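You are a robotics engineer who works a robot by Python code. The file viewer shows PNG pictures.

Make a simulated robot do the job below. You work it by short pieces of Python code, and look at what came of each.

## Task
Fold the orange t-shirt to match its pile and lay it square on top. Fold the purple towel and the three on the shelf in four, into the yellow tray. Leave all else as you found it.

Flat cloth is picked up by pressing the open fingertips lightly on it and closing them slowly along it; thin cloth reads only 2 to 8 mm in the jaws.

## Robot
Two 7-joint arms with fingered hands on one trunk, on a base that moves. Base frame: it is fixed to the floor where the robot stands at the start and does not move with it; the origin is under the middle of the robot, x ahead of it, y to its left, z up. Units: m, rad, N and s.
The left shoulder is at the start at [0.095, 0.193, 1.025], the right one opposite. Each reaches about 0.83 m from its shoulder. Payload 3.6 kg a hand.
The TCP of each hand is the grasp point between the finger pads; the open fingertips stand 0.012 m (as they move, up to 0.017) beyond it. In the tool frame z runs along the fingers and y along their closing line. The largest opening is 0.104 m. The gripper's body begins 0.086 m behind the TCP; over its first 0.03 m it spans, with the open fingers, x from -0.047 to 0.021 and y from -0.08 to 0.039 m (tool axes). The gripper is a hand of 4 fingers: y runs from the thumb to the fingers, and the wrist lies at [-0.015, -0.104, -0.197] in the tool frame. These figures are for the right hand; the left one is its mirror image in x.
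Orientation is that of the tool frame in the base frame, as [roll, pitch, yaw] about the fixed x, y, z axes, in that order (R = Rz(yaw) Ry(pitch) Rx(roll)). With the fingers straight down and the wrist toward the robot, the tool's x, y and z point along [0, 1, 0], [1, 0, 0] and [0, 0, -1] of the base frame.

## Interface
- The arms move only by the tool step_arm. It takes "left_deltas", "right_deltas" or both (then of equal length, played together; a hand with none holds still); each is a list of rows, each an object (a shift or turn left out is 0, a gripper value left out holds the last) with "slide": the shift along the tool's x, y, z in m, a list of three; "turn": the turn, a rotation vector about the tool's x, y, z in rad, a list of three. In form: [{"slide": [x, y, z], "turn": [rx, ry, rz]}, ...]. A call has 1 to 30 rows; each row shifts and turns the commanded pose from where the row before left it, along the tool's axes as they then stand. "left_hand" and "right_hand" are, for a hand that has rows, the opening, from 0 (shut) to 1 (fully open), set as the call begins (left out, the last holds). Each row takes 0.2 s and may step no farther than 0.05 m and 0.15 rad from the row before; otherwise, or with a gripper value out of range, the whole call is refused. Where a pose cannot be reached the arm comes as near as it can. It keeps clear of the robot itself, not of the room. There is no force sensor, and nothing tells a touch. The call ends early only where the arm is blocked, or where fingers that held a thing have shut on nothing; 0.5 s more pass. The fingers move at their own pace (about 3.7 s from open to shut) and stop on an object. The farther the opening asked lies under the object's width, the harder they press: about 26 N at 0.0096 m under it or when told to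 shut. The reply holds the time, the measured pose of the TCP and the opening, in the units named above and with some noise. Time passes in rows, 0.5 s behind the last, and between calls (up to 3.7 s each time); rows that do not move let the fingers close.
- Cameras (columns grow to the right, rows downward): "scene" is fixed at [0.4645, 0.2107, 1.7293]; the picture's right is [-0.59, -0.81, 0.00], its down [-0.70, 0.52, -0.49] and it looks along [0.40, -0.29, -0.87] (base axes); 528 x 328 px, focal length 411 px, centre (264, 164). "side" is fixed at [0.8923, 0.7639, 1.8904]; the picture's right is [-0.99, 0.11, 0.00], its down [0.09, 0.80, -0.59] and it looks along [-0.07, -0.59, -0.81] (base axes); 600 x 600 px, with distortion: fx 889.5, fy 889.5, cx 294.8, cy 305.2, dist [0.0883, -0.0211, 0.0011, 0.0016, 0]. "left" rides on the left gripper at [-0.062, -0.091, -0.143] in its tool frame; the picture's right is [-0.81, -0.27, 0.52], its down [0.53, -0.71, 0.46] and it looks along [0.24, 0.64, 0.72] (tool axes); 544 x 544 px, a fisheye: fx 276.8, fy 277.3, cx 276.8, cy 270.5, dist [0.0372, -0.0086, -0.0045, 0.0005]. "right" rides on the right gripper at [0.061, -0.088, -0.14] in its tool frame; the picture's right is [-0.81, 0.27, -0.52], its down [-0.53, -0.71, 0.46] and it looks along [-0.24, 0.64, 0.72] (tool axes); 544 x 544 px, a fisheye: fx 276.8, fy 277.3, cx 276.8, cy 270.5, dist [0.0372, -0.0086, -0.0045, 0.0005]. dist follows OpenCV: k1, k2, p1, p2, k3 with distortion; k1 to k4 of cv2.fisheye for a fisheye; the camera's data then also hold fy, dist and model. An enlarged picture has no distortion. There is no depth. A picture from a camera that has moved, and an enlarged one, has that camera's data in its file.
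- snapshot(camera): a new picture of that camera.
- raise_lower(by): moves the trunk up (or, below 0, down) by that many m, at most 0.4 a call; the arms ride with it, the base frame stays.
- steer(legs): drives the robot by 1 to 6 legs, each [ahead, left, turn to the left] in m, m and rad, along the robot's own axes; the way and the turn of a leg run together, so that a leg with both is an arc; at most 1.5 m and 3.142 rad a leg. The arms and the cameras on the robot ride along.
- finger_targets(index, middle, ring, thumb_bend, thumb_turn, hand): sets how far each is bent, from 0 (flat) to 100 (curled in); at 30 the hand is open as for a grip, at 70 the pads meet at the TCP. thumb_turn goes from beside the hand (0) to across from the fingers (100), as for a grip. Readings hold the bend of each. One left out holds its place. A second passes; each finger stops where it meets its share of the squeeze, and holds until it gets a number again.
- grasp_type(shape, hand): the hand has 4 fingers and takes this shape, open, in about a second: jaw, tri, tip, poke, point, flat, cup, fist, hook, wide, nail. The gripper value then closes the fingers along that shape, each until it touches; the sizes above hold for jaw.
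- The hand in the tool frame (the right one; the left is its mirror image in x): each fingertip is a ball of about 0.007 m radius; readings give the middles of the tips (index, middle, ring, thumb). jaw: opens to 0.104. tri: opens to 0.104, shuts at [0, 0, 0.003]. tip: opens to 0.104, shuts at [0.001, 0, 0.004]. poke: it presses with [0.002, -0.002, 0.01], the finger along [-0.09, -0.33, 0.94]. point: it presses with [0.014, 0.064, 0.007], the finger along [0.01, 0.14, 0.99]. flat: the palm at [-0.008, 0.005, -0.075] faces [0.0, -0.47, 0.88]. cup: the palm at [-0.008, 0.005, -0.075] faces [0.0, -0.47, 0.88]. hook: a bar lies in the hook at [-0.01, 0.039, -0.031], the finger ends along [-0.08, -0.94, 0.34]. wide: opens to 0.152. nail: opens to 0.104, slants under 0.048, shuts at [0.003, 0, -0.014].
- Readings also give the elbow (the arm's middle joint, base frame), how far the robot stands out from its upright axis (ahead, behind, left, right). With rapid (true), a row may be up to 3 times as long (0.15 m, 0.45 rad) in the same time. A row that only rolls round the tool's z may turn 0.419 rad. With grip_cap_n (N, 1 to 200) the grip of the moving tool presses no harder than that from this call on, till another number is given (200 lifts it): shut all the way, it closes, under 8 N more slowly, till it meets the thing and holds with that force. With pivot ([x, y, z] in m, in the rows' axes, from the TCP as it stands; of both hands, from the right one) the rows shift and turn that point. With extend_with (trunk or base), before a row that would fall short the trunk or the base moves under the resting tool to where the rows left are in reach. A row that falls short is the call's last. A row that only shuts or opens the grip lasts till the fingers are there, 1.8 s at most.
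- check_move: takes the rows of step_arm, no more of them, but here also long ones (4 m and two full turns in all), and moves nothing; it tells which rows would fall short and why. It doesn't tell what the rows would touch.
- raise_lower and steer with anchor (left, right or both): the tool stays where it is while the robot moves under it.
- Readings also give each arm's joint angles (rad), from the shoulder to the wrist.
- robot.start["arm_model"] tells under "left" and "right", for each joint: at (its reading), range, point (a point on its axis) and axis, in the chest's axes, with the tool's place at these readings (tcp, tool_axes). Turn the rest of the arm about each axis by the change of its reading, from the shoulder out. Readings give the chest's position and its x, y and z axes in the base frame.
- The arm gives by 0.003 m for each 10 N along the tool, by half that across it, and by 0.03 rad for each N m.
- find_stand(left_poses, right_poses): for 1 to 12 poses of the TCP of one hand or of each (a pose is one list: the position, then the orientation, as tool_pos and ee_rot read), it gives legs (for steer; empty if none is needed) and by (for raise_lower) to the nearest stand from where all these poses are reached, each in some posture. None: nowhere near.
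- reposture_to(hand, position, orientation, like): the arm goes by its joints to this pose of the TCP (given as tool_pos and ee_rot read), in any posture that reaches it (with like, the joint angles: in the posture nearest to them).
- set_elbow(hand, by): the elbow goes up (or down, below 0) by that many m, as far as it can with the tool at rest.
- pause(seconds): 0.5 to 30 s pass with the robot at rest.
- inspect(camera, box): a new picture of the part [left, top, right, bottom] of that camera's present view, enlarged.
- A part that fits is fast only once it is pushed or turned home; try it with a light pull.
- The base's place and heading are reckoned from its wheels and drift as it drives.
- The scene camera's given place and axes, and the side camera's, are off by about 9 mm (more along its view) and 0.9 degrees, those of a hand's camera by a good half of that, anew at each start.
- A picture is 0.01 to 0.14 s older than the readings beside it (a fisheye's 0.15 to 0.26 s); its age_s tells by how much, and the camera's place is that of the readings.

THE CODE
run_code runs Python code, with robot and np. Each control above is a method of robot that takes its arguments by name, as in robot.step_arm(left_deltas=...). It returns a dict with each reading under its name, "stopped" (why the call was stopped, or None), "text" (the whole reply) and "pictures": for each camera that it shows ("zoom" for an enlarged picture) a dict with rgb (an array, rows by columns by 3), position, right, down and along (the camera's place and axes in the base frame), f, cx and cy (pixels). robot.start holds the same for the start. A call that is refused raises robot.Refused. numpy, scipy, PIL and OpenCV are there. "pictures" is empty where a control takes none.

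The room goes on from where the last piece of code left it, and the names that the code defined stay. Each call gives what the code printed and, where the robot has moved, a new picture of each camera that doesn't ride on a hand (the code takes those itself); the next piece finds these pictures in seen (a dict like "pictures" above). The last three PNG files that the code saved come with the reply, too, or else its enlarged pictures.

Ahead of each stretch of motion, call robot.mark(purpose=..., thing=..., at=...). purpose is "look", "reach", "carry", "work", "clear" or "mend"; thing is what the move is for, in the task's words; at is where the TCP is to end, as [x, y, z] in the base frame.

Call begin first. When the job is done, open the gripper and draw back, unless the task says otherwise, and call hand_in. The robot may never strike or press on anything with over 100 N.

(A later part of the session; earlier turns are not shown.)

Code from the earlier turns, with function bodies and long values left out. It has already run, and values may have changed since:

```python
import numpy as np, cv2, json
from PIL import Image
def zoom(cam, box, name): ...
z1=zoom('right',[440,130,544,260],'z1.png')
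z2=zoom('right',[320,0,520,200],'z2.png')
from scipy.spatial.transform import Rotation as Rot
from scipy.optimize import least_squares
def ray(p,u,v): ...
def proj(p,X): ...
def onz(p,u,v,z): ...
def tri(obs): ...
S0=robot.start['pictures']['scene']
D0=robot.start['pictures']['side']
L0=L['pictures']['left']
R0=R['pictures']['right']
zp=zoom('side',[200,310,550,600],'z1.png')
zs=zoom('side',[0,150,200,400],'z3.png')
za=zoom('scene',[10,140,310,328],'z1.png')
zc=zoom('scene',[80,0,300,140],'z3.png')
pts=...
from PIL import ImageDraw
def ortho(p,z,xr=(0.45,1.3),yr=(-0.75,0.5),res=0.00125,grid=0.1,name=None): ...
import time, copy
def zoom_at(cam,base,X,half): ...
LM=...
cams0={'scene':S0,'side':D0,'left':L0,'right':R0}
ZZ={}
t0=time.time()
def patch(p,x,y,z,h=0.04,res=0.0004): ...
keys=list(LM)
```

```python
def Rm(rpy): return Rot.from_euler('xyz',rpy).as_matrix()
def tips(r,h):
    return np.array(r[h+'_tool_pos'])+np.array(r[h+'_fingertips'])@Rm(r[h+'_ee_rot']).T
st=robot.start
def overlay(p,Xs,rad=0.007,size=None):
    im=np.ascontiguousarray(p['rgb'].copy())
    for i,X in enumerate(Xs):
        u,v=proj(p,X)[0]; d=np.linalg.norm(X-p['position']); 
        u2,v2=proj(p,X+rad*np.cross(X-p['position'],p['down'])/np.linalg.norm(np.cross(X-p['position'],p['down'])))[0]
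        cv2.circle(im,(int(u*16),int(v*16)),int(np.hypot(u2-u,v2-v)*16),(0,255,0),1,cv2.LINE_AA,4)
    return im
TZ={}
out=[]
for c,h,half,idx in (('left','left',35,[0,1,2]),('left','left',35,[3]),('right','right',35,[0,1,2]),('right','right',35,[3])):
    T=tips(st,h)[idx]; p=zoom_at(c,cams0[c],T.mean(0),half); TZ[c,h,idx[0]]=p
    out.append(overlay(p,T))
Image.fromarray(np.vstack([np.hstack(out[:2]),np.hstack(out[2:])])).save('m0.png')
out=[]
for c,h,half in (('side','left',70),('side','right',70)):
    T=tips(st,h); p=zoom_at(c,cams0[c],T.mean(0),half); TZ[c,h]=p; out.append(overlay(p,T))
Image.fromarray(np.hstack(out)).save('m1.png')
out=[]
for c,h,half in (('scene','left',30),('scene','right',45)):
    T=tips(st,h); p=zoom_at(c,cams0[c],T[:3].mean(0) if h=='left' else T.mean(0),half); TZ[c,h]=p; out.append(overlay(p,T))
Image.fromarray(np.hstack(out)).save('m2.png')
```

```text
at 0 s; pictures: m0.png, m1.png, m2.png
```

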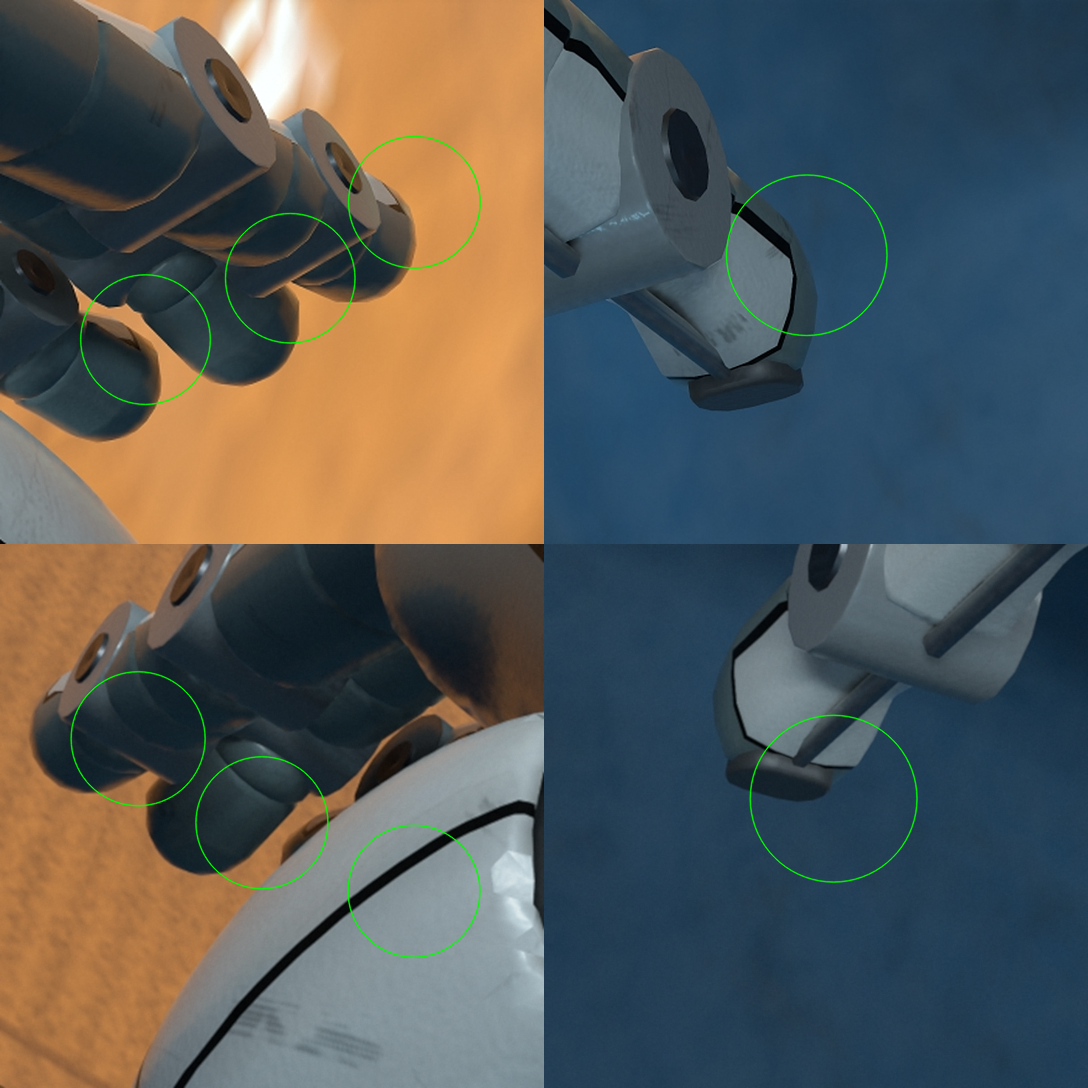

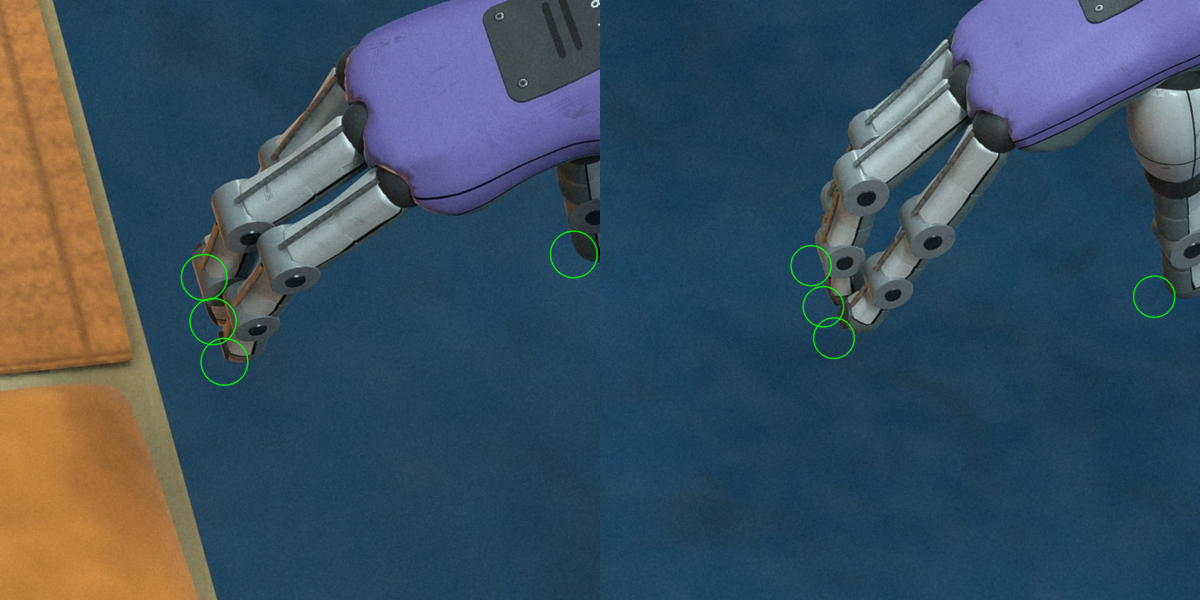

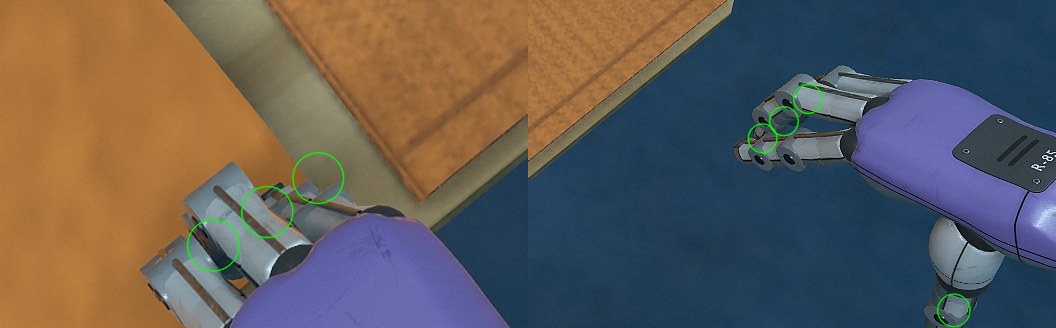

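```python
picks={'hemL':{'scene':(81,105),'side':(132,116),'left':(96,98),'right':(139,98)},
'hemR':{'scene':(86,89),'side':(154,120)},
'slLf':{'scene':(62,104),'side':(131,105),'left':(89,115),'right':(137,152)},
'slLn':{'scene':(71,97),'side':(139,106),'left':(90,107),'right':(138,137)},
'pitL':{'scene':(66,93),'side':(133,100),'left':(87,107),'right':(130,138)},
'slRn':{'scene':(72,97),'side':(162,120),'left':(77,101)},
'pitR':{'scene':(72,92),'side':(157,112),'left':(79,100)},
'slRf':{'scene':(77,112),'left':(96,108)},
'tNL':{'side':(116,105),'left':(111,104)},
'tCh':{'scene':(70,87),'side':(151,117)},
'colL':{'scene':(78,81),'left':(101,96),'right':(128,165)}}
def camdir(p,X):
    d=np.array(X)-p['position']; d/=np.linalg.norm(d)
    return np.array([d@p['right'],d@p['down'],d@p['along']])
def pixdir(p,u,v):
    o,d=ray(p,u,v); return np.array([d@p['right'],d@p['down'],d@p['along']])
def pose_of(p): return dict(position=np.array(p['position']),R=np.stack([p['right'],p['down'],p['along']],1))
OBS=[]  # (cam, pose, landmark or xyz, dir, sigma_rad)
for k,d in picks.items():
    for c,(u,v) in d.items():
        X=[LM[k][0]+0.04-v*0.0004, LM[k][1]+0.04-u*0.0004, 0.785]
        OBS.append((c,pose_of(cams0[c]),k,camdir(cams0[c],X),0.001))
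Tl=tips(st,'left'); Tr=tips(st,'right')
for key,X,uv,s in [(('left','left',0),Tl[0],(355,243),.005),(('left','left',0),Tl[1],(240,325),.005),(('left','left',0),Tl[2],(100,382),.005),(('left','left',3),Tl[3],(197,310),.008),
  (('right','right',0),Tr[0],(91,189),.005),(('right','right',0),Tr[1],(208,271),.005),(('right','right',3),Tr[3],(246,156),.008),
  (('side','left'),Tl[2],(243,342),.002),(('side','left'),Tl[3],(592,238),.002),(('side','right'),Tr[2],(262,315),.002),(('side','right'),Tr[3],(580,280),.002),
  (('scene','right'),Tr[0],(219,150),.003),(('scene','right'),Tr[3],(412,316),.003),(('scene','left'),Tl[2],(170,290),.004)]:
    p=TZ[key]; OBS.append((key[0],pose_of(p),np.array(X),pixdir(p,*uv),s))
CN=['scene','side','left','right']
def solveBA(OBS,verbose=True):
    names=sorted({o[2] for o in OBS if isinstance(o[2],str)})
    def unpack(x):
        C={c:x[6*i:6*i+6] for i,c in enumerate(CN)}; zt=x[24]
        P={n:np.array([x[25+2*i],x[26+2*i],zt+(0 if n[0]=='t' else 0.003)]) for i,n in enumerate(names)}
        return C,zt,P
    def res(x):
        C,zt,P=unpack(x); r=[]
        for c,ps,k,d,s in OBS:
            X=P[k] if isinstance(k,str) else k
            o=ps['position']+ps['R']@C[c][:3]; Rr=ps['R']@Rot.from_rotvec(C[c][3:]).as_matrix()
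            e=Rr.T@(X-o); e/=np.linalg.norm(e); r+=list((e-d)/s)
        for c in CN:
            k=1 if c in('scene','side') else 0.6
            r+=list(C[c][:3]/(np.array([.006,.006,.01])*k))+list(C[c][3:]/(0.009*k))
        return np.array(r)
    x0=np.concatenate([np.zeros(24),[0.785]]+[LM[n] for n in names])
    so=least_squares(res,x0,loss='soft_l1',f_scale=2)
    C,zt,P=unpack(so.x); cov=np.linalg.inv(so.jac.T@so.jac)
    if verbose:
        print('zt',zt,np.sqrt(cov[24,24]))
        for c in CN: print(c,C[c].round(4))
        for i,n in enumerate(names): print(n,P[n].round(4),np.sqrt(np.diag(cov)[25+2*i:27+2*i]).round(4))
        print(np.linalg.norm(so.fun[:3*len(OBS)].reshape(-1,3),axis=1).round(1))
    return C,zt,P
CAL,ZT,LMP=solveBA(OBS)
def fix(p,c):
    q=dict(p); R_=np.stack([p['right'],p['down'],p['along']],1)
    q['position']=p['position']+R_@CAL[c][:3]; R2=R_@Rot.from_rotvec(CAL[c][3:]).as_matrix()
    q['right'],q['down'],q['along']=R2.T; return q
```

```text
zt 0.7791980026735255 0.0016718312754213029
scene [0.0053 0.0005 0.0057 0.0103 0.005  0.0019]
side [-0.0027  0.0009 -0.0029 -0.0064 -0.0042 -0.0102]
left [ 0.0062 -0.0052 -0.0046 -0.0002 -0.0004  0.0011]
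right [ 0.0032  0.0011 -0.016  -0.0001  0.0057 -0.0005]
colL [ 1.2699 -0.1213  0.7822] [0.0049 0.0021]
hemL [0.5624 0.0461 0.7822] [0.0011 0.0008]
hemR [ 0.5668 -0.4518  0.7822] [0.002  0.0028]
pitL [0.9775 0.0519 0.7822] [0.0028 0.0014]
pitR [ 0.9815 -0.4489  0.7822] [0.0034 0.003 ]
slLf [1.093  0.1835 0.7822] [0.0034 0.0019]
slLn [0.959  0.0978 0.7822] [0.0027 0.0014]
slRf [ 1.0985 -0.5799  0.7822] [0.0045 0.0041]
slRn [ 0.9649 -0.4938  0.7822] [0.0034 0.0032]
tCh [ 0.6808 -0.6211  0.7792] [0.0026 0.0038]
tNL [0.5514 0.3976 0.7792] [0.0014 0.0021]
[0.5 0.3 0.2 0.5 0.1 0.3 0.6 0.4 0.6 0.8 0.5 0.9 0.8 0.4 0.5 0.8 1.  0.4
 0.8 0.7 0.8 0.4 0.3 0.4 0.7 1.1 0.4 0.2 0.2 0.3 0.9 0.9 0.7 0.9 0.1 0.2
 1.6 0.3 0.3 1.2 0.4 0.5 8.7 0.8 0.7 1.8 1. ]
at 0 s; pictures: none, as the robot has not moved
```

```python
o=OBS[42]; OBS[42]=(o[0],o[1],np.array(Tr[0]),o[3],o[4])
CAL,ZT,LMP=solveBA(OBS)
ortho(fix(S0,'scene'),ZT+0.003,name='o1.png'); ortho(fix(D0,'side'),ZT+0.003,name='o2.png')
DOWN=[np.pi,0,np.pi/2]
for x in (0.8,0.9,1.0,1.1,1.2):
    try:
        r=robot.find_stand(left_poses=[[x,0.1,0.795]+DOWN]); print(x,r['text'])
    except robot.Refused as e: print(x,e)
r=robot.find_stand(left_poses=[[1.08,0.14,0.795]+DOWN],right_poses=[[0.60,0.02,0.795]+DOWN]); print(r)
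r=robot.find_stand(left_poses=[[1.13,-0.07,1.22]+DOWN]); print(r['text'])
```

```text
zt 0.7796975872278485 0.0016292270598387867
scene [ 0.0058 -0.0005  0.0082  0.0082  0.0055  0.0034]
side [-0.0016  0.0005  0.0018 -0.0067 -0.0037 -0.008 ]
left [ 0.0061 -0.0051 -0.0044 -0.0002  0.0001  0.0025]
right [ 0.0034  0.0008 -0.0163 -0.0012  0.0047 -0.0003]
colL [ 1.266  -0.1214  0.7827] [0.0046 0.0021]
hemL [0.5619 0.0462 0.7827] [0.001  0.0007]
hemR [ 0.5653 -0.4496  0.7827] [0.0019 0.0027]
pitL [0.9754 0.0515 0.7827] [0.0027 0.0014]
pitR [ 0.9784 -0.4471  0.7827] [0.0032 0.0029]
slLf [1.0907 0.1826 0.7827] [0.0032 0.0018]
slLn [0.9571 0.0972 0.7827] [0.0026 0.0014]
slRf [ 1.0943 -0.5774  0.7827] [0.0042 0.0039]
slRn [ 0.9617 -0.4918  0.7827] [0.0032 0.0031]
tCh [ 0.6786 -0.6182  0.7797] [0.0024 0.0037]
tNL [0.5515 0.3971 0.7797] [0.0014 0.0021]
[0.5 0.4 0.2 0.5 0.1 0.1 0.6 0.3 0.6 0.9 0.5 0.9 0.8 0.4 0.5 0.8 1.  0.4
 0.8 0.8 0.8 0.3 0.2 0.4 0.7 1.1 0.3 0.2 0.1 0.1 0.9 0.8 0.6 0.8 0.2 0.2
 1.6 0.3 0.2 1.3 0.2 0.5 0.1 0.7 0.6 1.6 0.9]
0.8 legs: [[0.15, 0.0, 0.0]]
by: 0.0
0.9 legs: [[0.225, 0.0, 0.0]]
by: 0.0
1.0 legs: [[0.3, -0.075, 0.0]]
by: -0.1
1.1 legs: [[0.45, 0.0, 0.0]]
by: 0.0
1.2 legs: [[0.525, 0.0, 0.0]]
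by: 0.0
{'stopped': None, 'text': 'legs: [[0.375, 0.0, 0.0], [0.0, 0.0, -0.262]]\nby: 0.1', 'legs': [[0.375, 0.0, 0.0], [0.0, 0.0, -0.262]], 'by': 0.1, 'pictures': {}}
legs: [[0.525, -0.225, 0.0]]
by: 0.2
at 0 s; pictures: scene, side, o1.png, o2.png
```

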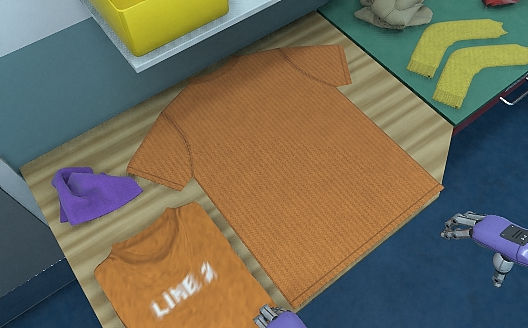

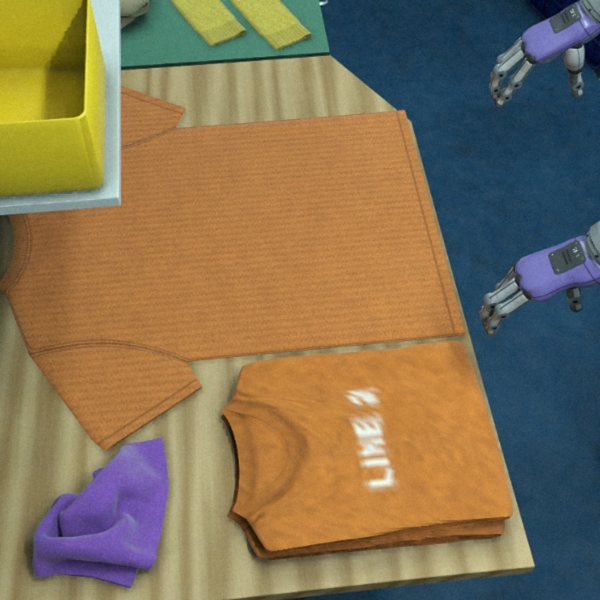

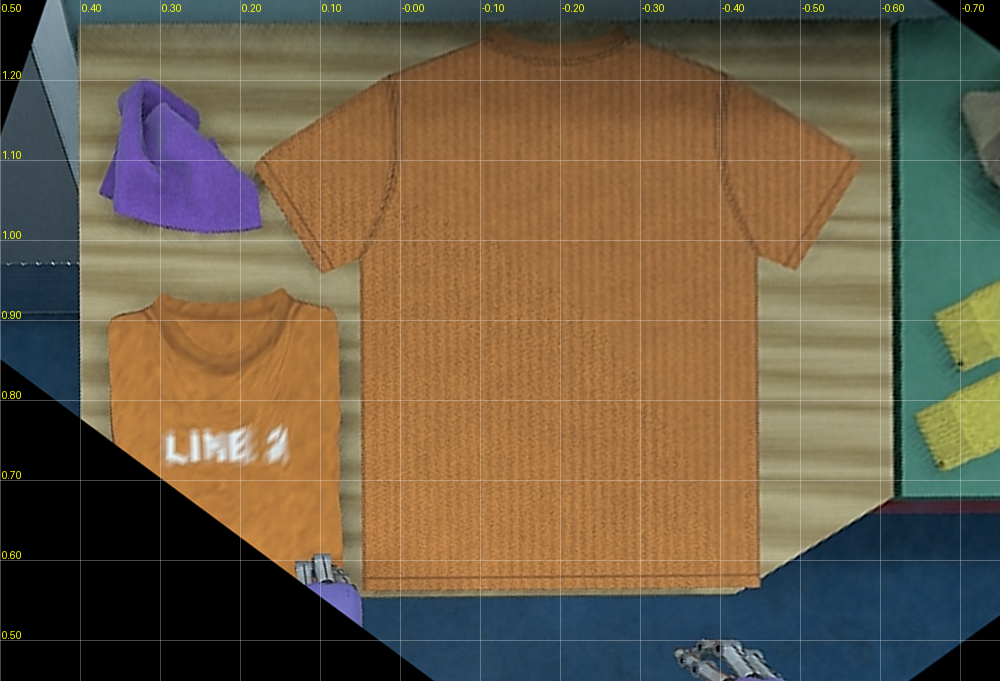

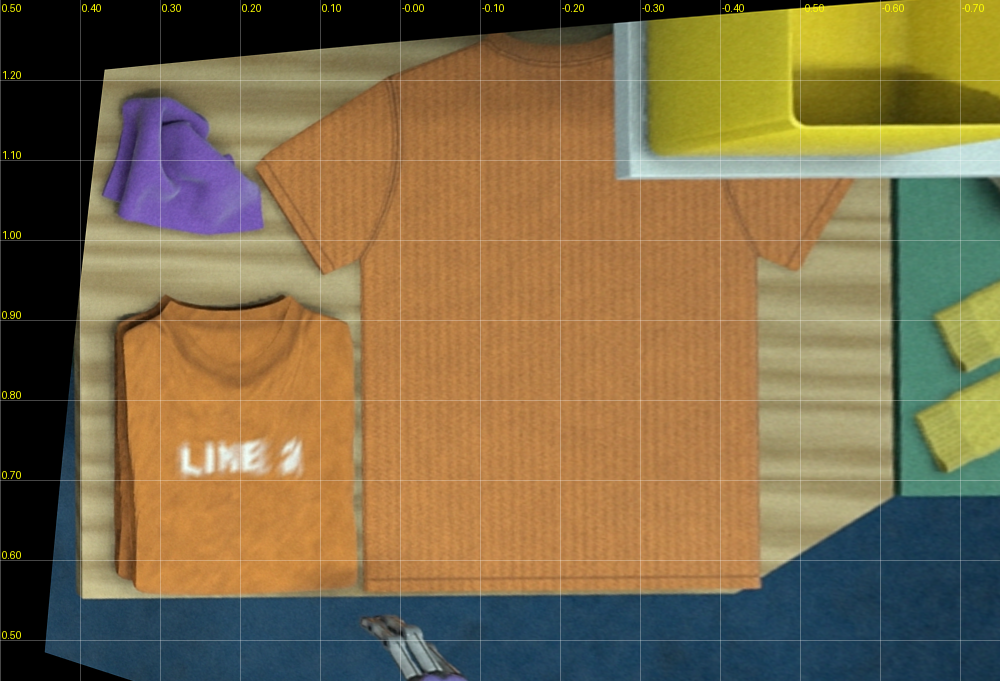

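```python
for x in (1.25,1.3,1.35,1.4,1.6):
    try:
        r=robot.find_stand(left_poses=[[x,0.1,0.9]+DOWN]); print(x,r['text'].replace('\n',' '))
    except robot.Refused as e: print(x,e)
r=robot.check_move(left_deltas=[{'slide':[0,0.6,0.12]}]); print(r)
r=robot.check_move(left_deltas=[{'slide':[0,0.25,0.12]}]); print(r)
S0c,D0c,L0c,R0c=[fix(cams0[c],c) for c in CN]
zpc=fix(zp,'side'); zac=fix(za,'scene'); zcc=fix(zc,'scene'); zsc=fix(zs,'side'); z2c=fix(z2,'right'); z1c=fix(z1,'right')
pts={'pileFR':[(zac,326,108),(zpc,75,180),(L0c,511/2,337/2),(R0c,354/2,186/2)],
'pileFL':[(zac,150,228),(zpc,117,497)],
'pileColR':[(zac,275,118),(zpc,38,258)],
'pileColL':[(zac,182,181),(zpc,57,430)],
'pileNR':[(zpc,452,139),(L0c,658/2,588/2),(R0c,158/2,316/2)],
'shelfTop':[(zcc,138,157),(zsc,310,115)],
'shelfBot':[(zcc,141,171),(zsc,312,132)],
'trayBot':[(zcc,140,134),(zsc,267,92)],
'trayTop':[(zcc,104,27),(D0c,88,115)],
}
for k,o in pts.items():
    X,e=tri(o); print(k,X.round(3),np.round(e,3))
ortho(zpc,0.815,(0.5,1.0),(0.0,0.45),0.0006,0.05,'o1.png');
```

```text
1.25 legs: [[0.525, -0.075, 0.0], [0.0, 0.0, -0.262]] by: 0.1
1.3 legs: [[0.675, 0.45, 0.0], [0.0, 0.0, -1.047]] by: 0.1
1.35 legs: [[0.75, 0.45, 0.0], [0.0, 0.0, -1.047]] by: 0.1
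1.4 legs: [[0.825, 0.45, 0.0], [0.0, 0.0, -1.047]] by: 0.1
1.6 legs: [[0.975, 0.525, 0.0], [0.0, 0.0, -1.047]] by: 0.0
{'stopped': None, 'text': 'left hand would fall short: row 1 (row 1: the arm is stretched; short by 0.317 m and 0.0 rad; no clear posture reaches the last pose from here; it does with the base 0.45 m ahead and 0.0 to the left; with extend_with the robot looks for a place from which the rows are in reach)\nleft fingertips at the last pose, as now bent (base frame): [[1.166, 0.101, 0.802], [1.167, 0.118, 0.801], [1.168, 0.135, 0.805], [1.049, 0.107, 0.803]]', 'left hand would fall short': 'row 1 (row 1: the arm is stretched; short by 0.317 m and 0.0 rad; no clear posture reaches the last pose from here; it does with the base 0.45 m ahead and 0.0 to the left; with extend_with the robot looks for a place from which the rows are in reach)', 'left fingertips at the last pose, as now bent (base frame)': [[1.166, 0.101, 0.802], [1.167, 0.118, 0.801], [1.168, 0.135, 0.805], [1.049, 0.107, 0.803]], 'pictures': {}}
{'stopped': None, 'text': 'every row is in reach\nleft fingertips at the last pose, as now bent (base frame): [[0.816, 0.101, 0.802], [0.817, 0.118, 0.801], [0.818, 0.135, 0.805], [0.699, 0.107, 0.803]]', 'every row is in reach': '', 'left fingertips at the last pose, as now bent (base frame)': [[0.816, 0.101, 0.802], [0.817, 0.118, 0.801], [0.818, 0.135, 0.805], [0.699, 0.107, 0.803]], 'pictures': {}}
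pileFR [0.893 0.087 0.815] [0.001 0.001 0.001 0.002]
pileFL [0.884 0.356 0.813] [0.002 0.002]
pileColR [0.929 0.15  0.804] [0. 0.]
pileColL [0.924 0.296 0.8  ] [0.001 0.001]
pileNR [0.577 0.075 0.811] [0.002 0.001 0.002]
shelfTop [1.014 0.079 1.168] [0.001 0.001]
shelfBot [1.014 0.08  1.156] [0. 0.]
trayBot [1.033 0.066 1.171] [0. 0.]
trayTop [1.028 0.065 1.275] [0.001 0.001]
at 0 s; pictures: scene, side, o1.png
```

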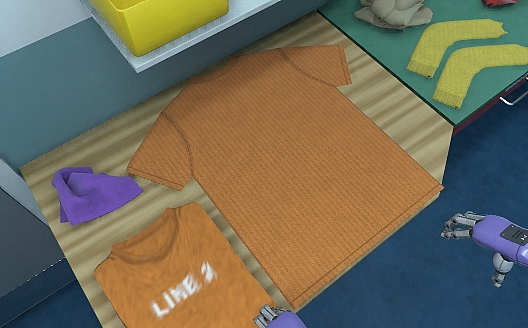

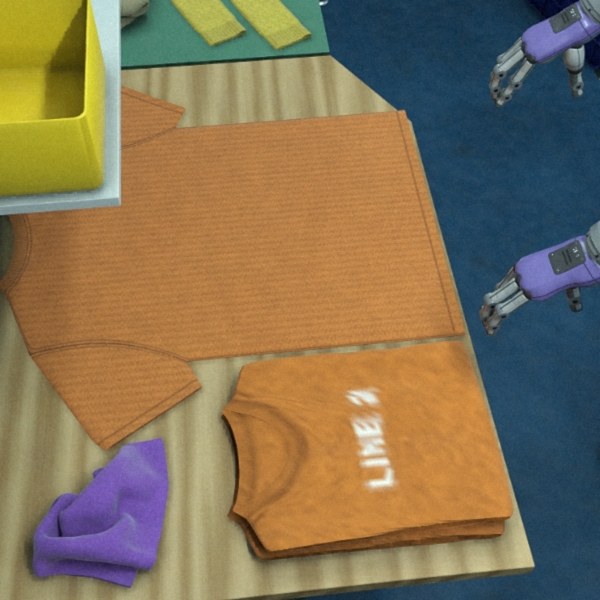

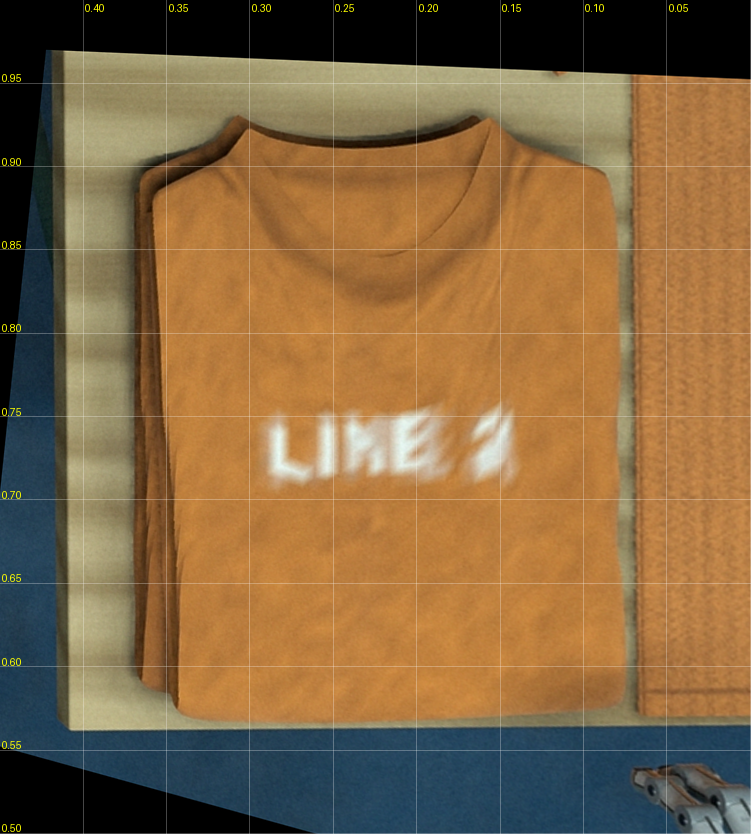

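```python
lib=r'''
import numpy as np
from scipy.spatial.transform import Rotation as Rot, Slerp
AM=robot.start['arm_model']
def _skew(a): return np.array([[0,-a[2],a[1]],[a[2],0,-a[0]],[-a[1],a[0],0]])
_M={}
for h in ('left','right'):
    m=AM[h]; ax=np.array(m['axis']); ax/=np.linalg.norm(ax,axis=1)[:,None]
    U,_,Vt=np.linalg.svd(np.array(m['tool_axes']).T)
    _M[h]=dict(at=np.array(m['at']),rng=np.array(m['range']),pt=np.array(m['point']),ax=ax,K=[_skew(a) for a in ax],tcp=np.array(m['tcp']),R=U@Vt)
def fk(h,q):
    m=_M[h]; R=np.eye(3); t=np.zeros(3); P=[];A=[]
    for i in range(7):
        P.append(R@m['pt'][i]+t); A.append(R@m['ax'][i])
        d=q[i]-m['at'][i]; K=m['K'][i]; Ri=np.eye(3)+np.sin(d)*K+(1-np.cos(d))*K@K
        t=t+R@(m['pt'][i]-Ri@m['pt'][i]); R=R@Ri
    return R@m['tcp']+t, R@m['R'], np.array(P), np.array(A)
def ik(h,p,R,q0,it=60,center=0.02):
    m=_M[h]; q=np.array(q0,float); lo,hi=m['rng'].T; lo=lo+0.03; hi=hi-0.03; mid=(lo+hi)/2
    for k in range(it):
        x,Rc,P,A=fk(h,q); e=np.concatenate([p-x,0.3*Rot.from_matrix(R@Rc.T).as_rotvec()])
        if np.linalg.norm(e)<2e-4 and k>3: break
        J=np.vstack([np.cross(A,x-P).T,0.3*A.T])
        free=np.ones(7)
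        for _ in range(2):
            Jf=J*free; Ji=Jf.T@np.linalg.inv(Jf@Jf.T+1e-4*np.eye(6)); dq=Ji@e
            if k<it-15: dq+=free*((np.eye(7)-Ji@Jf)@(-center*8*((q-mid)/(hi-mid))**3))
            bad=((q<=lo+1e-6)&(dq<0))|((q>=hi-1e-6)&(dq>0))
            if not bad.any(): break
            free[bad]=0
        n=np.abs(dq).max()
        if n>0.3: dq*=0.3/n
        q=np.clip(q+dq,lo,hi)
    x,Rc,P,A=fk(h,q)
    return q,np.linalg.norm(p-x)+0.3*np.linalg.norm(Rot.from_matrix(R@Rc.T).as_rotvec()),P
def Rz(a): return Rot.from_euler('z',a,degrees=True).as_matrix()
def Rx(a): return Rot.from_euler('x',a,degrees=True).as_matrix()
def Ry(a): return Rot.from_euler('y',a,degrees=True).as_matrix()
RD=np.array([[0,1,0],[1,0,0],[0,0,-1.]]).T
def ori(yaw=0,pitch=0,roll=0):
    # yaw: heading of thumb->fingers line; pitch>0: fingers point ahead along it; roll>0: fingers point to the left of it
    return Rz(yaw)@Ry(-pitch)@Rx(roll)@RD
def rpy(R): return [float(a) for a in Rot.from_matrix(R).as_euler('xyz')]
'''
open('lib1.py','w').write(lib); exec(lib)
CH0=(np.array(st['chest position']),np.array(st['chest axes']).T)
for h in ('left','right'):
    x,Rc,P,A=fk(h,st[h+'_joint angles']); print(CH0[0]+CH0[1]@x, rpy(CH0[1]@Rc), (CH0[0]+P@CH0[1].T).round(3))
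print(ori(0,30,0).round(2), ori(0,0,30).round(2))
# convention of a row: shift first, then turn?
r=robot.check_move(left_deltas=[{'slide':[0,0.1,0],'turn':[0,0,0.5]}]); print(r['text'])
R_=Rm(st['left_ee_rot']); print(np.array(st['left_tool_pos'])+R_@[0,0.1,0]+np.array(st['left_fingertips'])@(R_@Rot.from_rotvec([0,0,.5]).as_matrix()).T)
```

```text
[0.5082192  0.10729523 0.92462644] [-3.1402800029458904, 0.0023748139601718066, 1.57195533897909] [[0.095 0.125 1.025]
 [0.095 0.193 1.025]
 [0.162 0.258 1.026]
 [0.337 0.391 1.037]
 [0.378 0.309 1.068]
 [0.404 0.123 1.122]
 [0.437 0.123 1.078]]
[ 0.41935162 -0.24359756  0.97913211] [-3.1414111046654147, -0.0013517903588835534, 1.5697815966620594] [[ 0.095 -0.125  1.025]
 [ 0.095 -0.193  1.025]
 [ 0.092 -0.276  1.068]
 [ 0.112 -0.465  1.179]
 [ 0.19  -0.409  1.19 ]
 [ 0.315 -0.259  1.176]
 [ 0.348 -0.259  1.132]]
[[ 0.    0.87  0.5 ]
 [ 1.    0.    0.  ]
 [ 0.    0.5  -0.87]] [[ 0.    1.    0.  ]
 [ 0.87  0.    0.5 ]
 [ 0.5   0.   -0.87]]
every row is in reach
left fingertips at the last pose, as now bent (base frame): [[0.656, 0.074, 0.922], [0.665, 0.089, 0.921], [0.674, 0.103, 0.925], [0.557, 0.135, 0.923]]
[[0.65622057 0.07450586 0.92147764]
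 [0.66527715 0.08858779 0.92134411]
 [0.6747591  0.10324336 0.92480919]
 [0.55664738 0.13503246 0.92281555]]
at 0 s; pictures: scene, side
```

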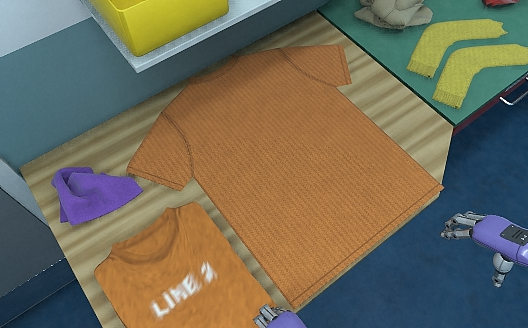

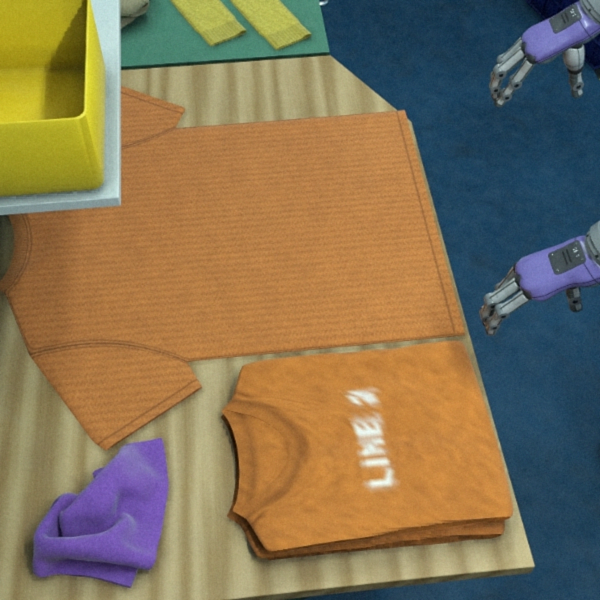

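```python
robot.mark(purpose='reach',thing='orange t-shirt',at=[0.76,0.09,0.925])
r=robot.steer(legs=[[0.25,-0.02,0.0]]); print(r['text']); last=r
```

```text
time_s: 2.2
left_tool_pos: [0.7577, 0.0881, 0.9248]
left_ee_rot: [-3.141, 0.002, 1.571]
left_opening: 0.1037
left_shape: jaw
left_bend: [30.0, 30.0, 30.0, 30.0, 97.0]
left_fingertips: [[-0.0057, 0.0576, 0.0035], [0.011, 0.0588, 0.0036], [0.0284, 0.0601, 0.0001], [-0.0003, -0.0588, 0.0021]]
left_joint angles: [2.218, 0.775, -1.232, 2.176, 1.131, -1.709, 1.295]
left_elbow: [0.587, 0.372, 1.037]
right_tool_pos: [0.669, -0.2625, 0.9788]
right_ee_rot: [-3.142, -0.002, 1.571]
right_opening: 0.1037
right_shape: jaw
right_bend: [30.0, 30.0, 30.0, 30.0, 97.0]
right_fingertips: [[0.006, 0.0581, 0.0035], [-0.0104, 0.0579, 0.0033], [-0.0283, 0.0586, -0.0003], [-0.0006, -0.0593, 0.0017]]
right_joint angles: [0.707, 2.046, 0.374, 2.393, 1.67, -1.114, 1.023]
right_elbow: [0.361, -0.484, 1.179]
trunk travel left (down, up): [-0.253, 0.283]
robot x, y, heading: [0.2499, -0.0167, -0.001]
stands out: [0.58, 0.29, 0.46, 0.54]
chest position: [0.3287, -0.0189, 1.0373]
chest axes: [[0.8026, -0.0001, -0.5965], [0.0, 1.0, -0.0001], [0.5965, 0.0, 0.8026]]
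at 2 s; pictures: scene, side
```

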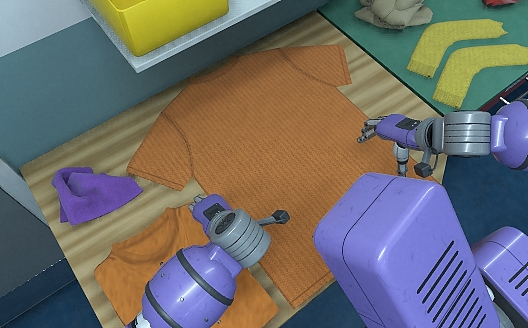

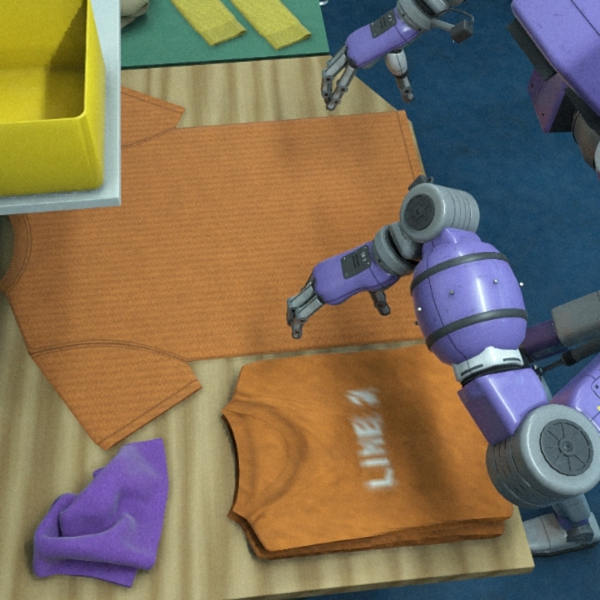

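```python
def Z(cam,box,name=None):
    p=fix(robot.inspect(camera=cam,box=[int(b) for b in box])['pictures']['zoom'],cam)
    if name: Image.fromarray(p['rgb']).save(name)
    return p
def snap(cam,name=None,scale=2):
    r=robot.snapshot(camera=cam); p=fix(r['pictures'][cam],cam)
    if name: Image.fromarray(p['rgb']).resize((p['rgb'].shape[1]*scale,p['rgb'].shape[0]*scale),Image.LANCZOS).save(name)
    return p
a=Z('side',[400,250,600,600]); b=Z('side',[400,0,600,250])
Image.fromarray(np.hstack([a['rgb'],b['rgb']])).save('m0.png')
L1=snap('left','m1.png'); R1=snap('right','m2.png')
S1=fix(seen['scene'],'scene'); D1=fix(seen['side'],'side')
for uv in ((528,545),(524,345),(545,132),(600,290)):
    print(uv,[onz(D1,*uv,z).round(2) for z in (0.03,0.4,0.8,1.1,1.3)])
```

```text
(528, 545) [array([0.32, 0.1 , 0.03]), array([0.43, 0.23, 0.4 ]), array([0.56, 0.38, 0.8 ]), array([0.65, 0.48, 1.1 ]), array([0.71, 0.55, 1.3 ])]
(524, 345) [array([ 0.2 , -0.4 ,  0.03]), array([ 0.34, -0.17,  0.4 ]), array([0.49, 0.08, 0.8 ]), array([0.6 , 0.27, 1.1 ]), array([0.67, 0.4 , 1.3 ])]
(545, 132) [array([-0.06, -1.13,  0.03]), array([ 0.13, -0.76,  0.4 ]), array([ 0.34, -0.35,  0.8 ]), array([ 0.49, -0.04,  1.1 ]), array([0.59, 0.16, 1.3 ])]
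(600, 290) [array([-0.04, -0.54,  0.03]), array([ 0.15, -0.28,  0.4 ]), array([ 0.35, -0.  ,  0.8 ]), array([0.5 , 0.21, 1.1 ]), array([0.6 , 0.35, 1.3 ])]
at 2 s; pictures: m0.png, m1.png, m2.png
```

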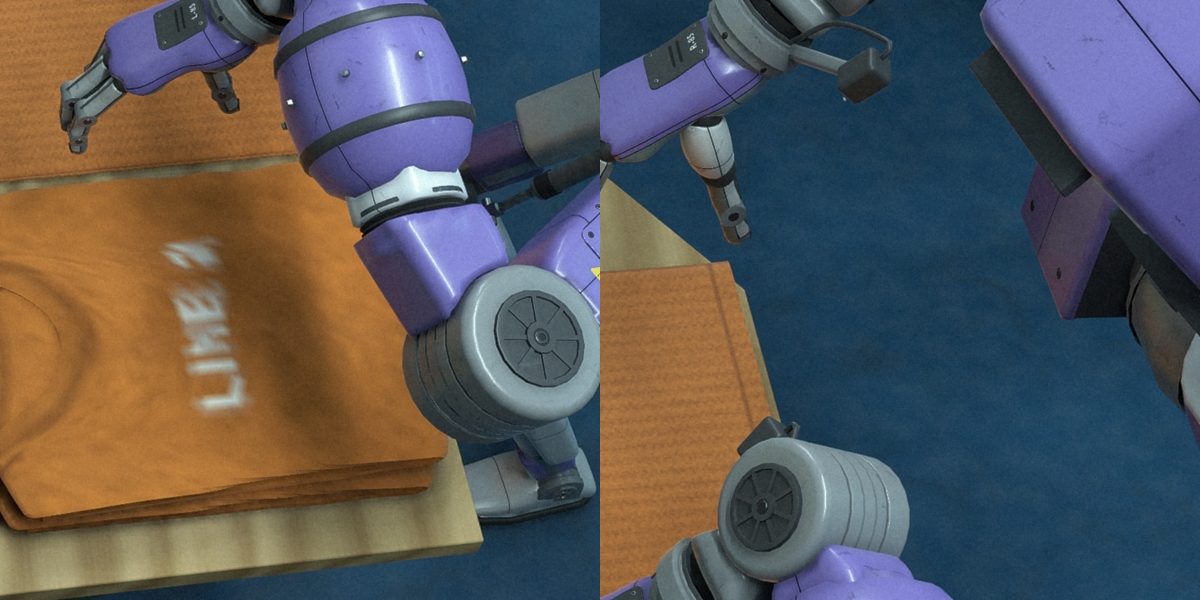

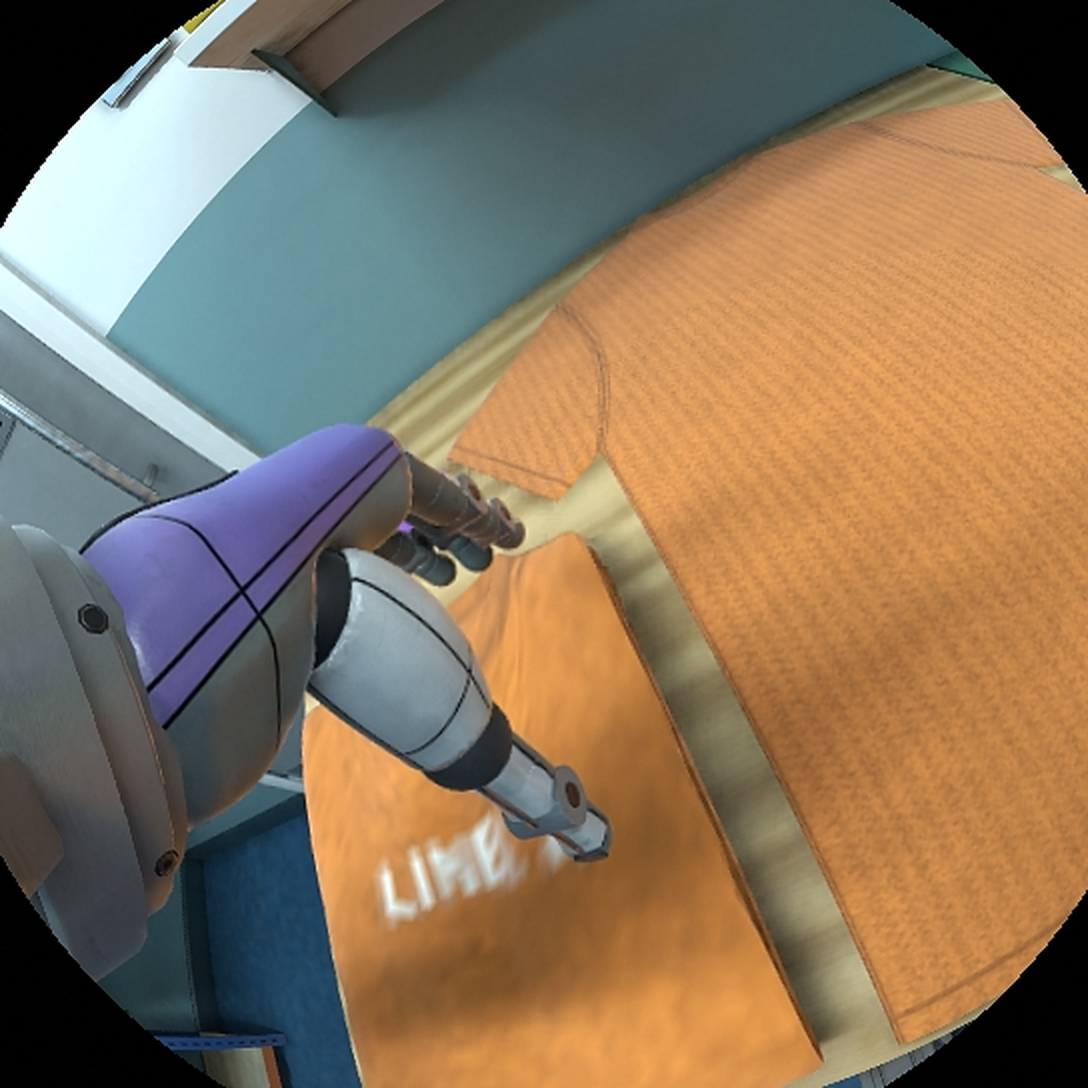

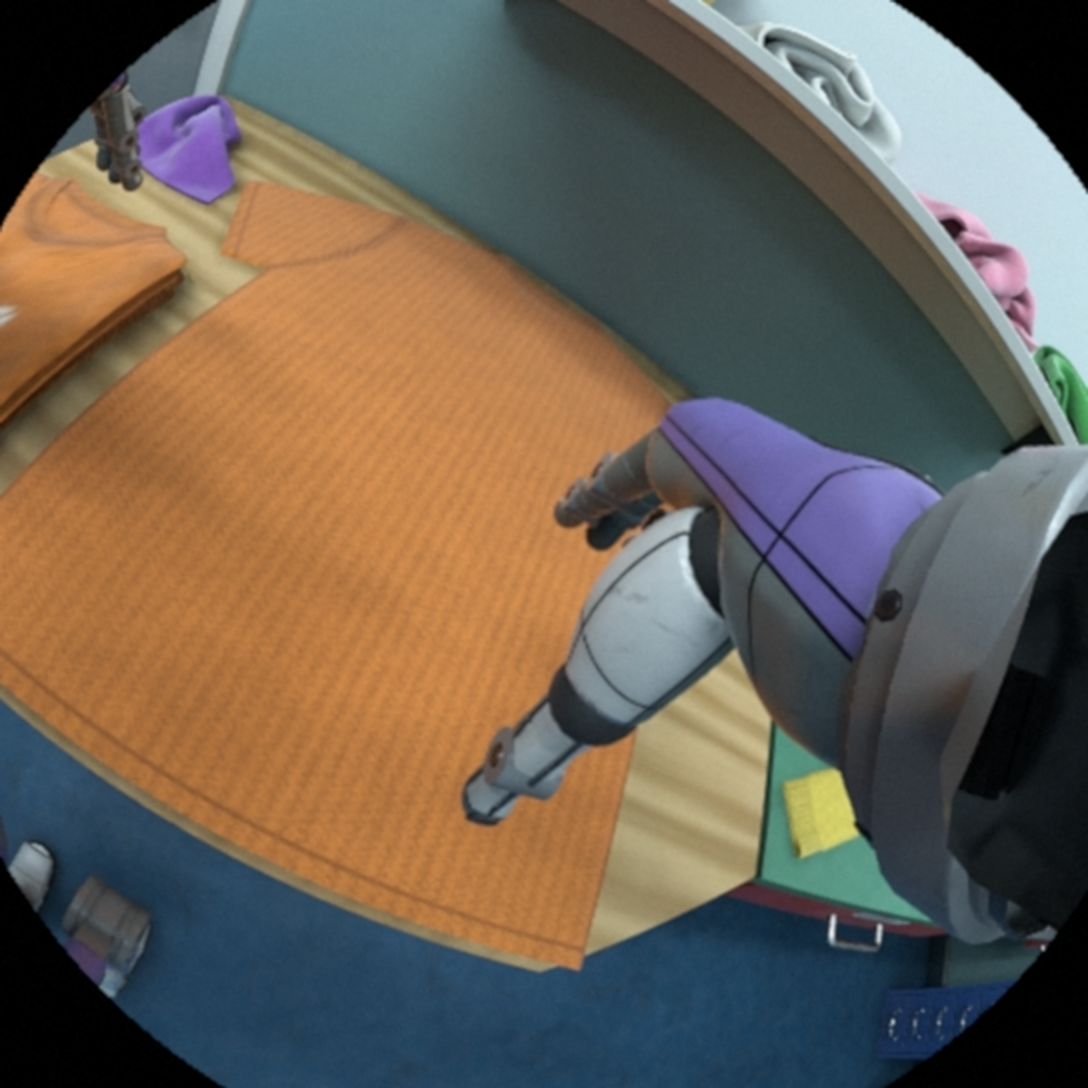

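```python
lib=r'''
def cur(h,r=None):
    r=r or last
    return np.array(r[h+'_tool_pos']),Rm(r[h+'_ee_rot'])
def rows_from(p,R,poses):
    out=[]
    for p2,R2 in poses:
        out.append({'slide':[float(a) for a in R.T@(np.array(p2)-p)],'turn':[float(a) for a in Rot.from_matrix(R.T@R2).as_rotvec()]})
        p,R=np.array(p2,float),R2
    return out
def base_now(r=None):
    r=r or last
    c=np.array(r['chest position']); A=np.array(r['chest axes']); hd=np.degrees(np.arctan2(-A[1][0],A[1][1]))
    return c,hd
def hyp(stand,pose):
    # pose as it would be seen from the present stand, if the robot stood at stand=(x,y,heading deg)
    b=last['robot x, y, heading']; Rb=Rz(np.degrees(b[2])-stand[2])
    return np.array([b[0],b[1],0])+Rb@(np.array(pose[0])-[stand[0],stand[1],0]), Rb@pose[1]
def chk(left=None,right=None,stand=None,short=True):
    kw={}
    for h,ps in (('left',left),('right',right)):
        if ps is None: continue
        if stand is not None: ps=[hyp(stand,q) for q in ps]
        kw[h+'_deltas']=rows_from(*cur(h),ps)
    try: t=robot.check_move(**kw)['text']
    except robot.Refused as e: return 'REFUSED '+str(e)
    return ' | '.join(l.replace('; with extend_with the robot looks for a place from which the rows are in reach','') for l in t.split('\n') if 'fingertips' not in l)
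'''
open('lib2.py','w').write(lib); exec(lib)
t0=time.time()
for stand in [(0.33,-0.1,0),(0.36,-0.05,-15),(0.36,0.0,-25),(0.33,-0.1,-15),(0.38,0.05,-30),(0.38,-0.1,0)]:
    Lp=[((0.95,0.14,0.86),ori(10)),((1.055,0.145,0.795),ori(10)),((1.055,0.05,0.88),ori(0,5,5)),((1.055,-0.12,0.88),ori(-10,15,15)),((1.055,-0.27,0.81),ori(-10,20,30))]
    Rp=[((0.66,-0.1,0.90),ori(60)),((0.59,0.01,0.795),ori(85)),((0.59,-0.02,0.85),ori(85,10)),((0.59,-0.08,0.85),ori(85,25)),((0.59,-0.14,0.81),ori(85,40))]
    print(stand, chk(Lp,Rp,stand), time.time()-t0)
```

```text
(0.33, -0.1, 0) left hand would fall short: row 5 (row 5: the arm would meet the other arm; short by 0.07 m and 0.122 rad; no clear posture reaches the last pose from here; it does with the base 0.071 m ahead and -0.071 to the left; it does with the tool turned by [-0.332, -0.262, -0.297] rad about the base axes) | right hand would fall short: row 1, 2, 3, 4, 5 (row 1: joint 4 at its end (1 is at the shoulder); short by 0.192 m and 0.733 rad; the last pose is in reach with the trunk moved by 0.05 m) 0.8672478199005127
(0.36, -0.05, -15) right hand would fall short: row 1, 2, 3, 4, 5 (row 1: joint 4 at its end (1 is at the shoulder); short by 0.229 m and 0.977 rad; another posture of the arm reaches the last pose) 1.2185349464416504
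(0.36, 0.0, -25) right hand would fall short: row 1, 2, 3, 4, 5 (row 1: joint 4 at its end (1 is at the shoulder); short by 0.208 m and 0.995 rad; another posture of the arm reaches the last pose) 1.6890349388122559
(0.33, -0.1, -15) right hand would fall short: row 1, 2, 3, 4, 5 (row 1: joint 4 at its end (1 is at the shoulder); short by 0.247 m and 0.908 rad; another posture of the arm reaches the last pose) 2.1700992584228516
(0.38, 0.05, -30) right hand would fall short: row 1, 2, 3, 4 (row 1: joint 4 at its end (1 is at the shoulder); short by 0.166 m and 0.908 rad; another posture of the arm reaches the last pose) 2.6423773765563965
(0.38, -0.1, 0) left hand would fall short: row 5 (row 5: the arm would meet the other arm; short by 0.052 m and 0.087 rad; the last pose is in reach with the trunk moved by -0.15 m) | right hand would fall short: row 1, 2, 3, 4, 5 (row 1: joint 4 at its end (1 is at the shoulder); short by 0.231 m and 0.82 rad; the last pose is in reach with the trunk moved by 0.1 m) 3.3780670166015625
at 2 s; pictures: scene, side
```

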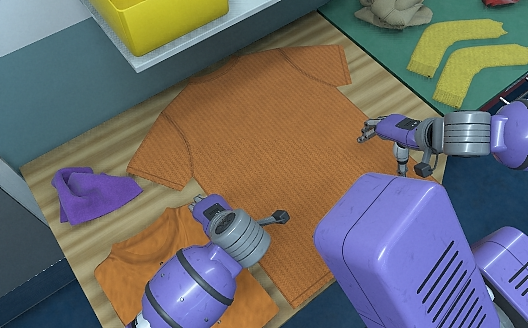

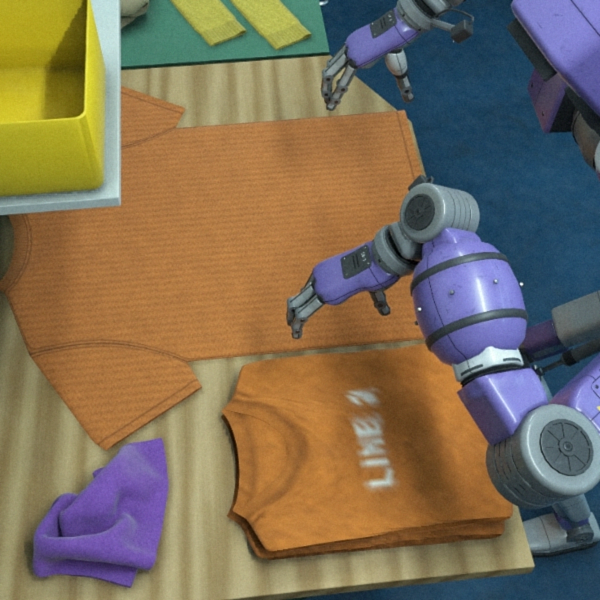

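```python
def fs(left=None,right=None):
    kw={}
    if left: kw['left_poses']=[[float(a) for a in p]+rpy(R) for p,R in left]
    if right: kw['right_poses']=[[float(a) for a in p]+rpy(R) for p,R in right]
    r=robot.find_stand(**kw)
    if r.get('legs') is None: return r['text']
    b=np.array(last['robot x, y, heading'],float)
    for l in r['legs']:
        b[:2]+=Rz(np.degrees(b[2]))[:2,:2]@l[:2]; b[2]+=l[2]
    return 'stand (%.3f, %.3f, %.0f) by %s'%(b[0],b[1],np.degrees(b[2]),r['by'])
for ry in (45,70,90):
  for ly,lp,lr in ((0,0,0),(-10,20,30),(-40,35,0),(0,0,40)):
    Lp=[((1.055,0.145,0.795),ori(10)),((1.055,-0.06,0.88),ori(ly,lp/2,lr/2)),((1.055,-0.27,0.81),ori(ly,lp,lr))]
    Rp=[((0.59,0.01,0.795),ori(ry)),((0.59,-0.06,0.86),ori(ry,20)),((0.59,-0.14,0.81),ori(ry,40))]
    print(ry,(ly,lp,lr),fs(Lp,Rp))
```

```text
45 (0, 0, 0) stand (0.325, -0.092, -60) by 0.1
45 (-10, 20, 30) stand (0.325, -0.092, -60) by 0.1
45 (-40, 35, 0) stand (0.325, -0.092, -30) by 0.1
45 (0, 0, 40) stand (0.325, -0.092, -60) by 0.1
70 (0, 0, 0) stand (0.400, -0.167, -30) by 0.1
70 (-10, 20, 30) stand (0.400, -0.167, -30) by 0.1
70 (-40, 35, 0) stand (0.325, -0.092, -30) by 0.0
70 (0, 0, 40) stand (0.400, -0.167, -30) by 0.1
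90 (0, 0, 0) stand (0.400, -0.167, -30) by 0.1
90 (-10, 20, 30) stand (0.400, -0.167, -30) by 0.1
90 (-40, 35, 0) stand (0.325, -0.017, -30) by 0.0
90 (0, 0, 40) stand (0.400, -0.167, -30) by 0.1
at 2 s; pictures: scene, side
```

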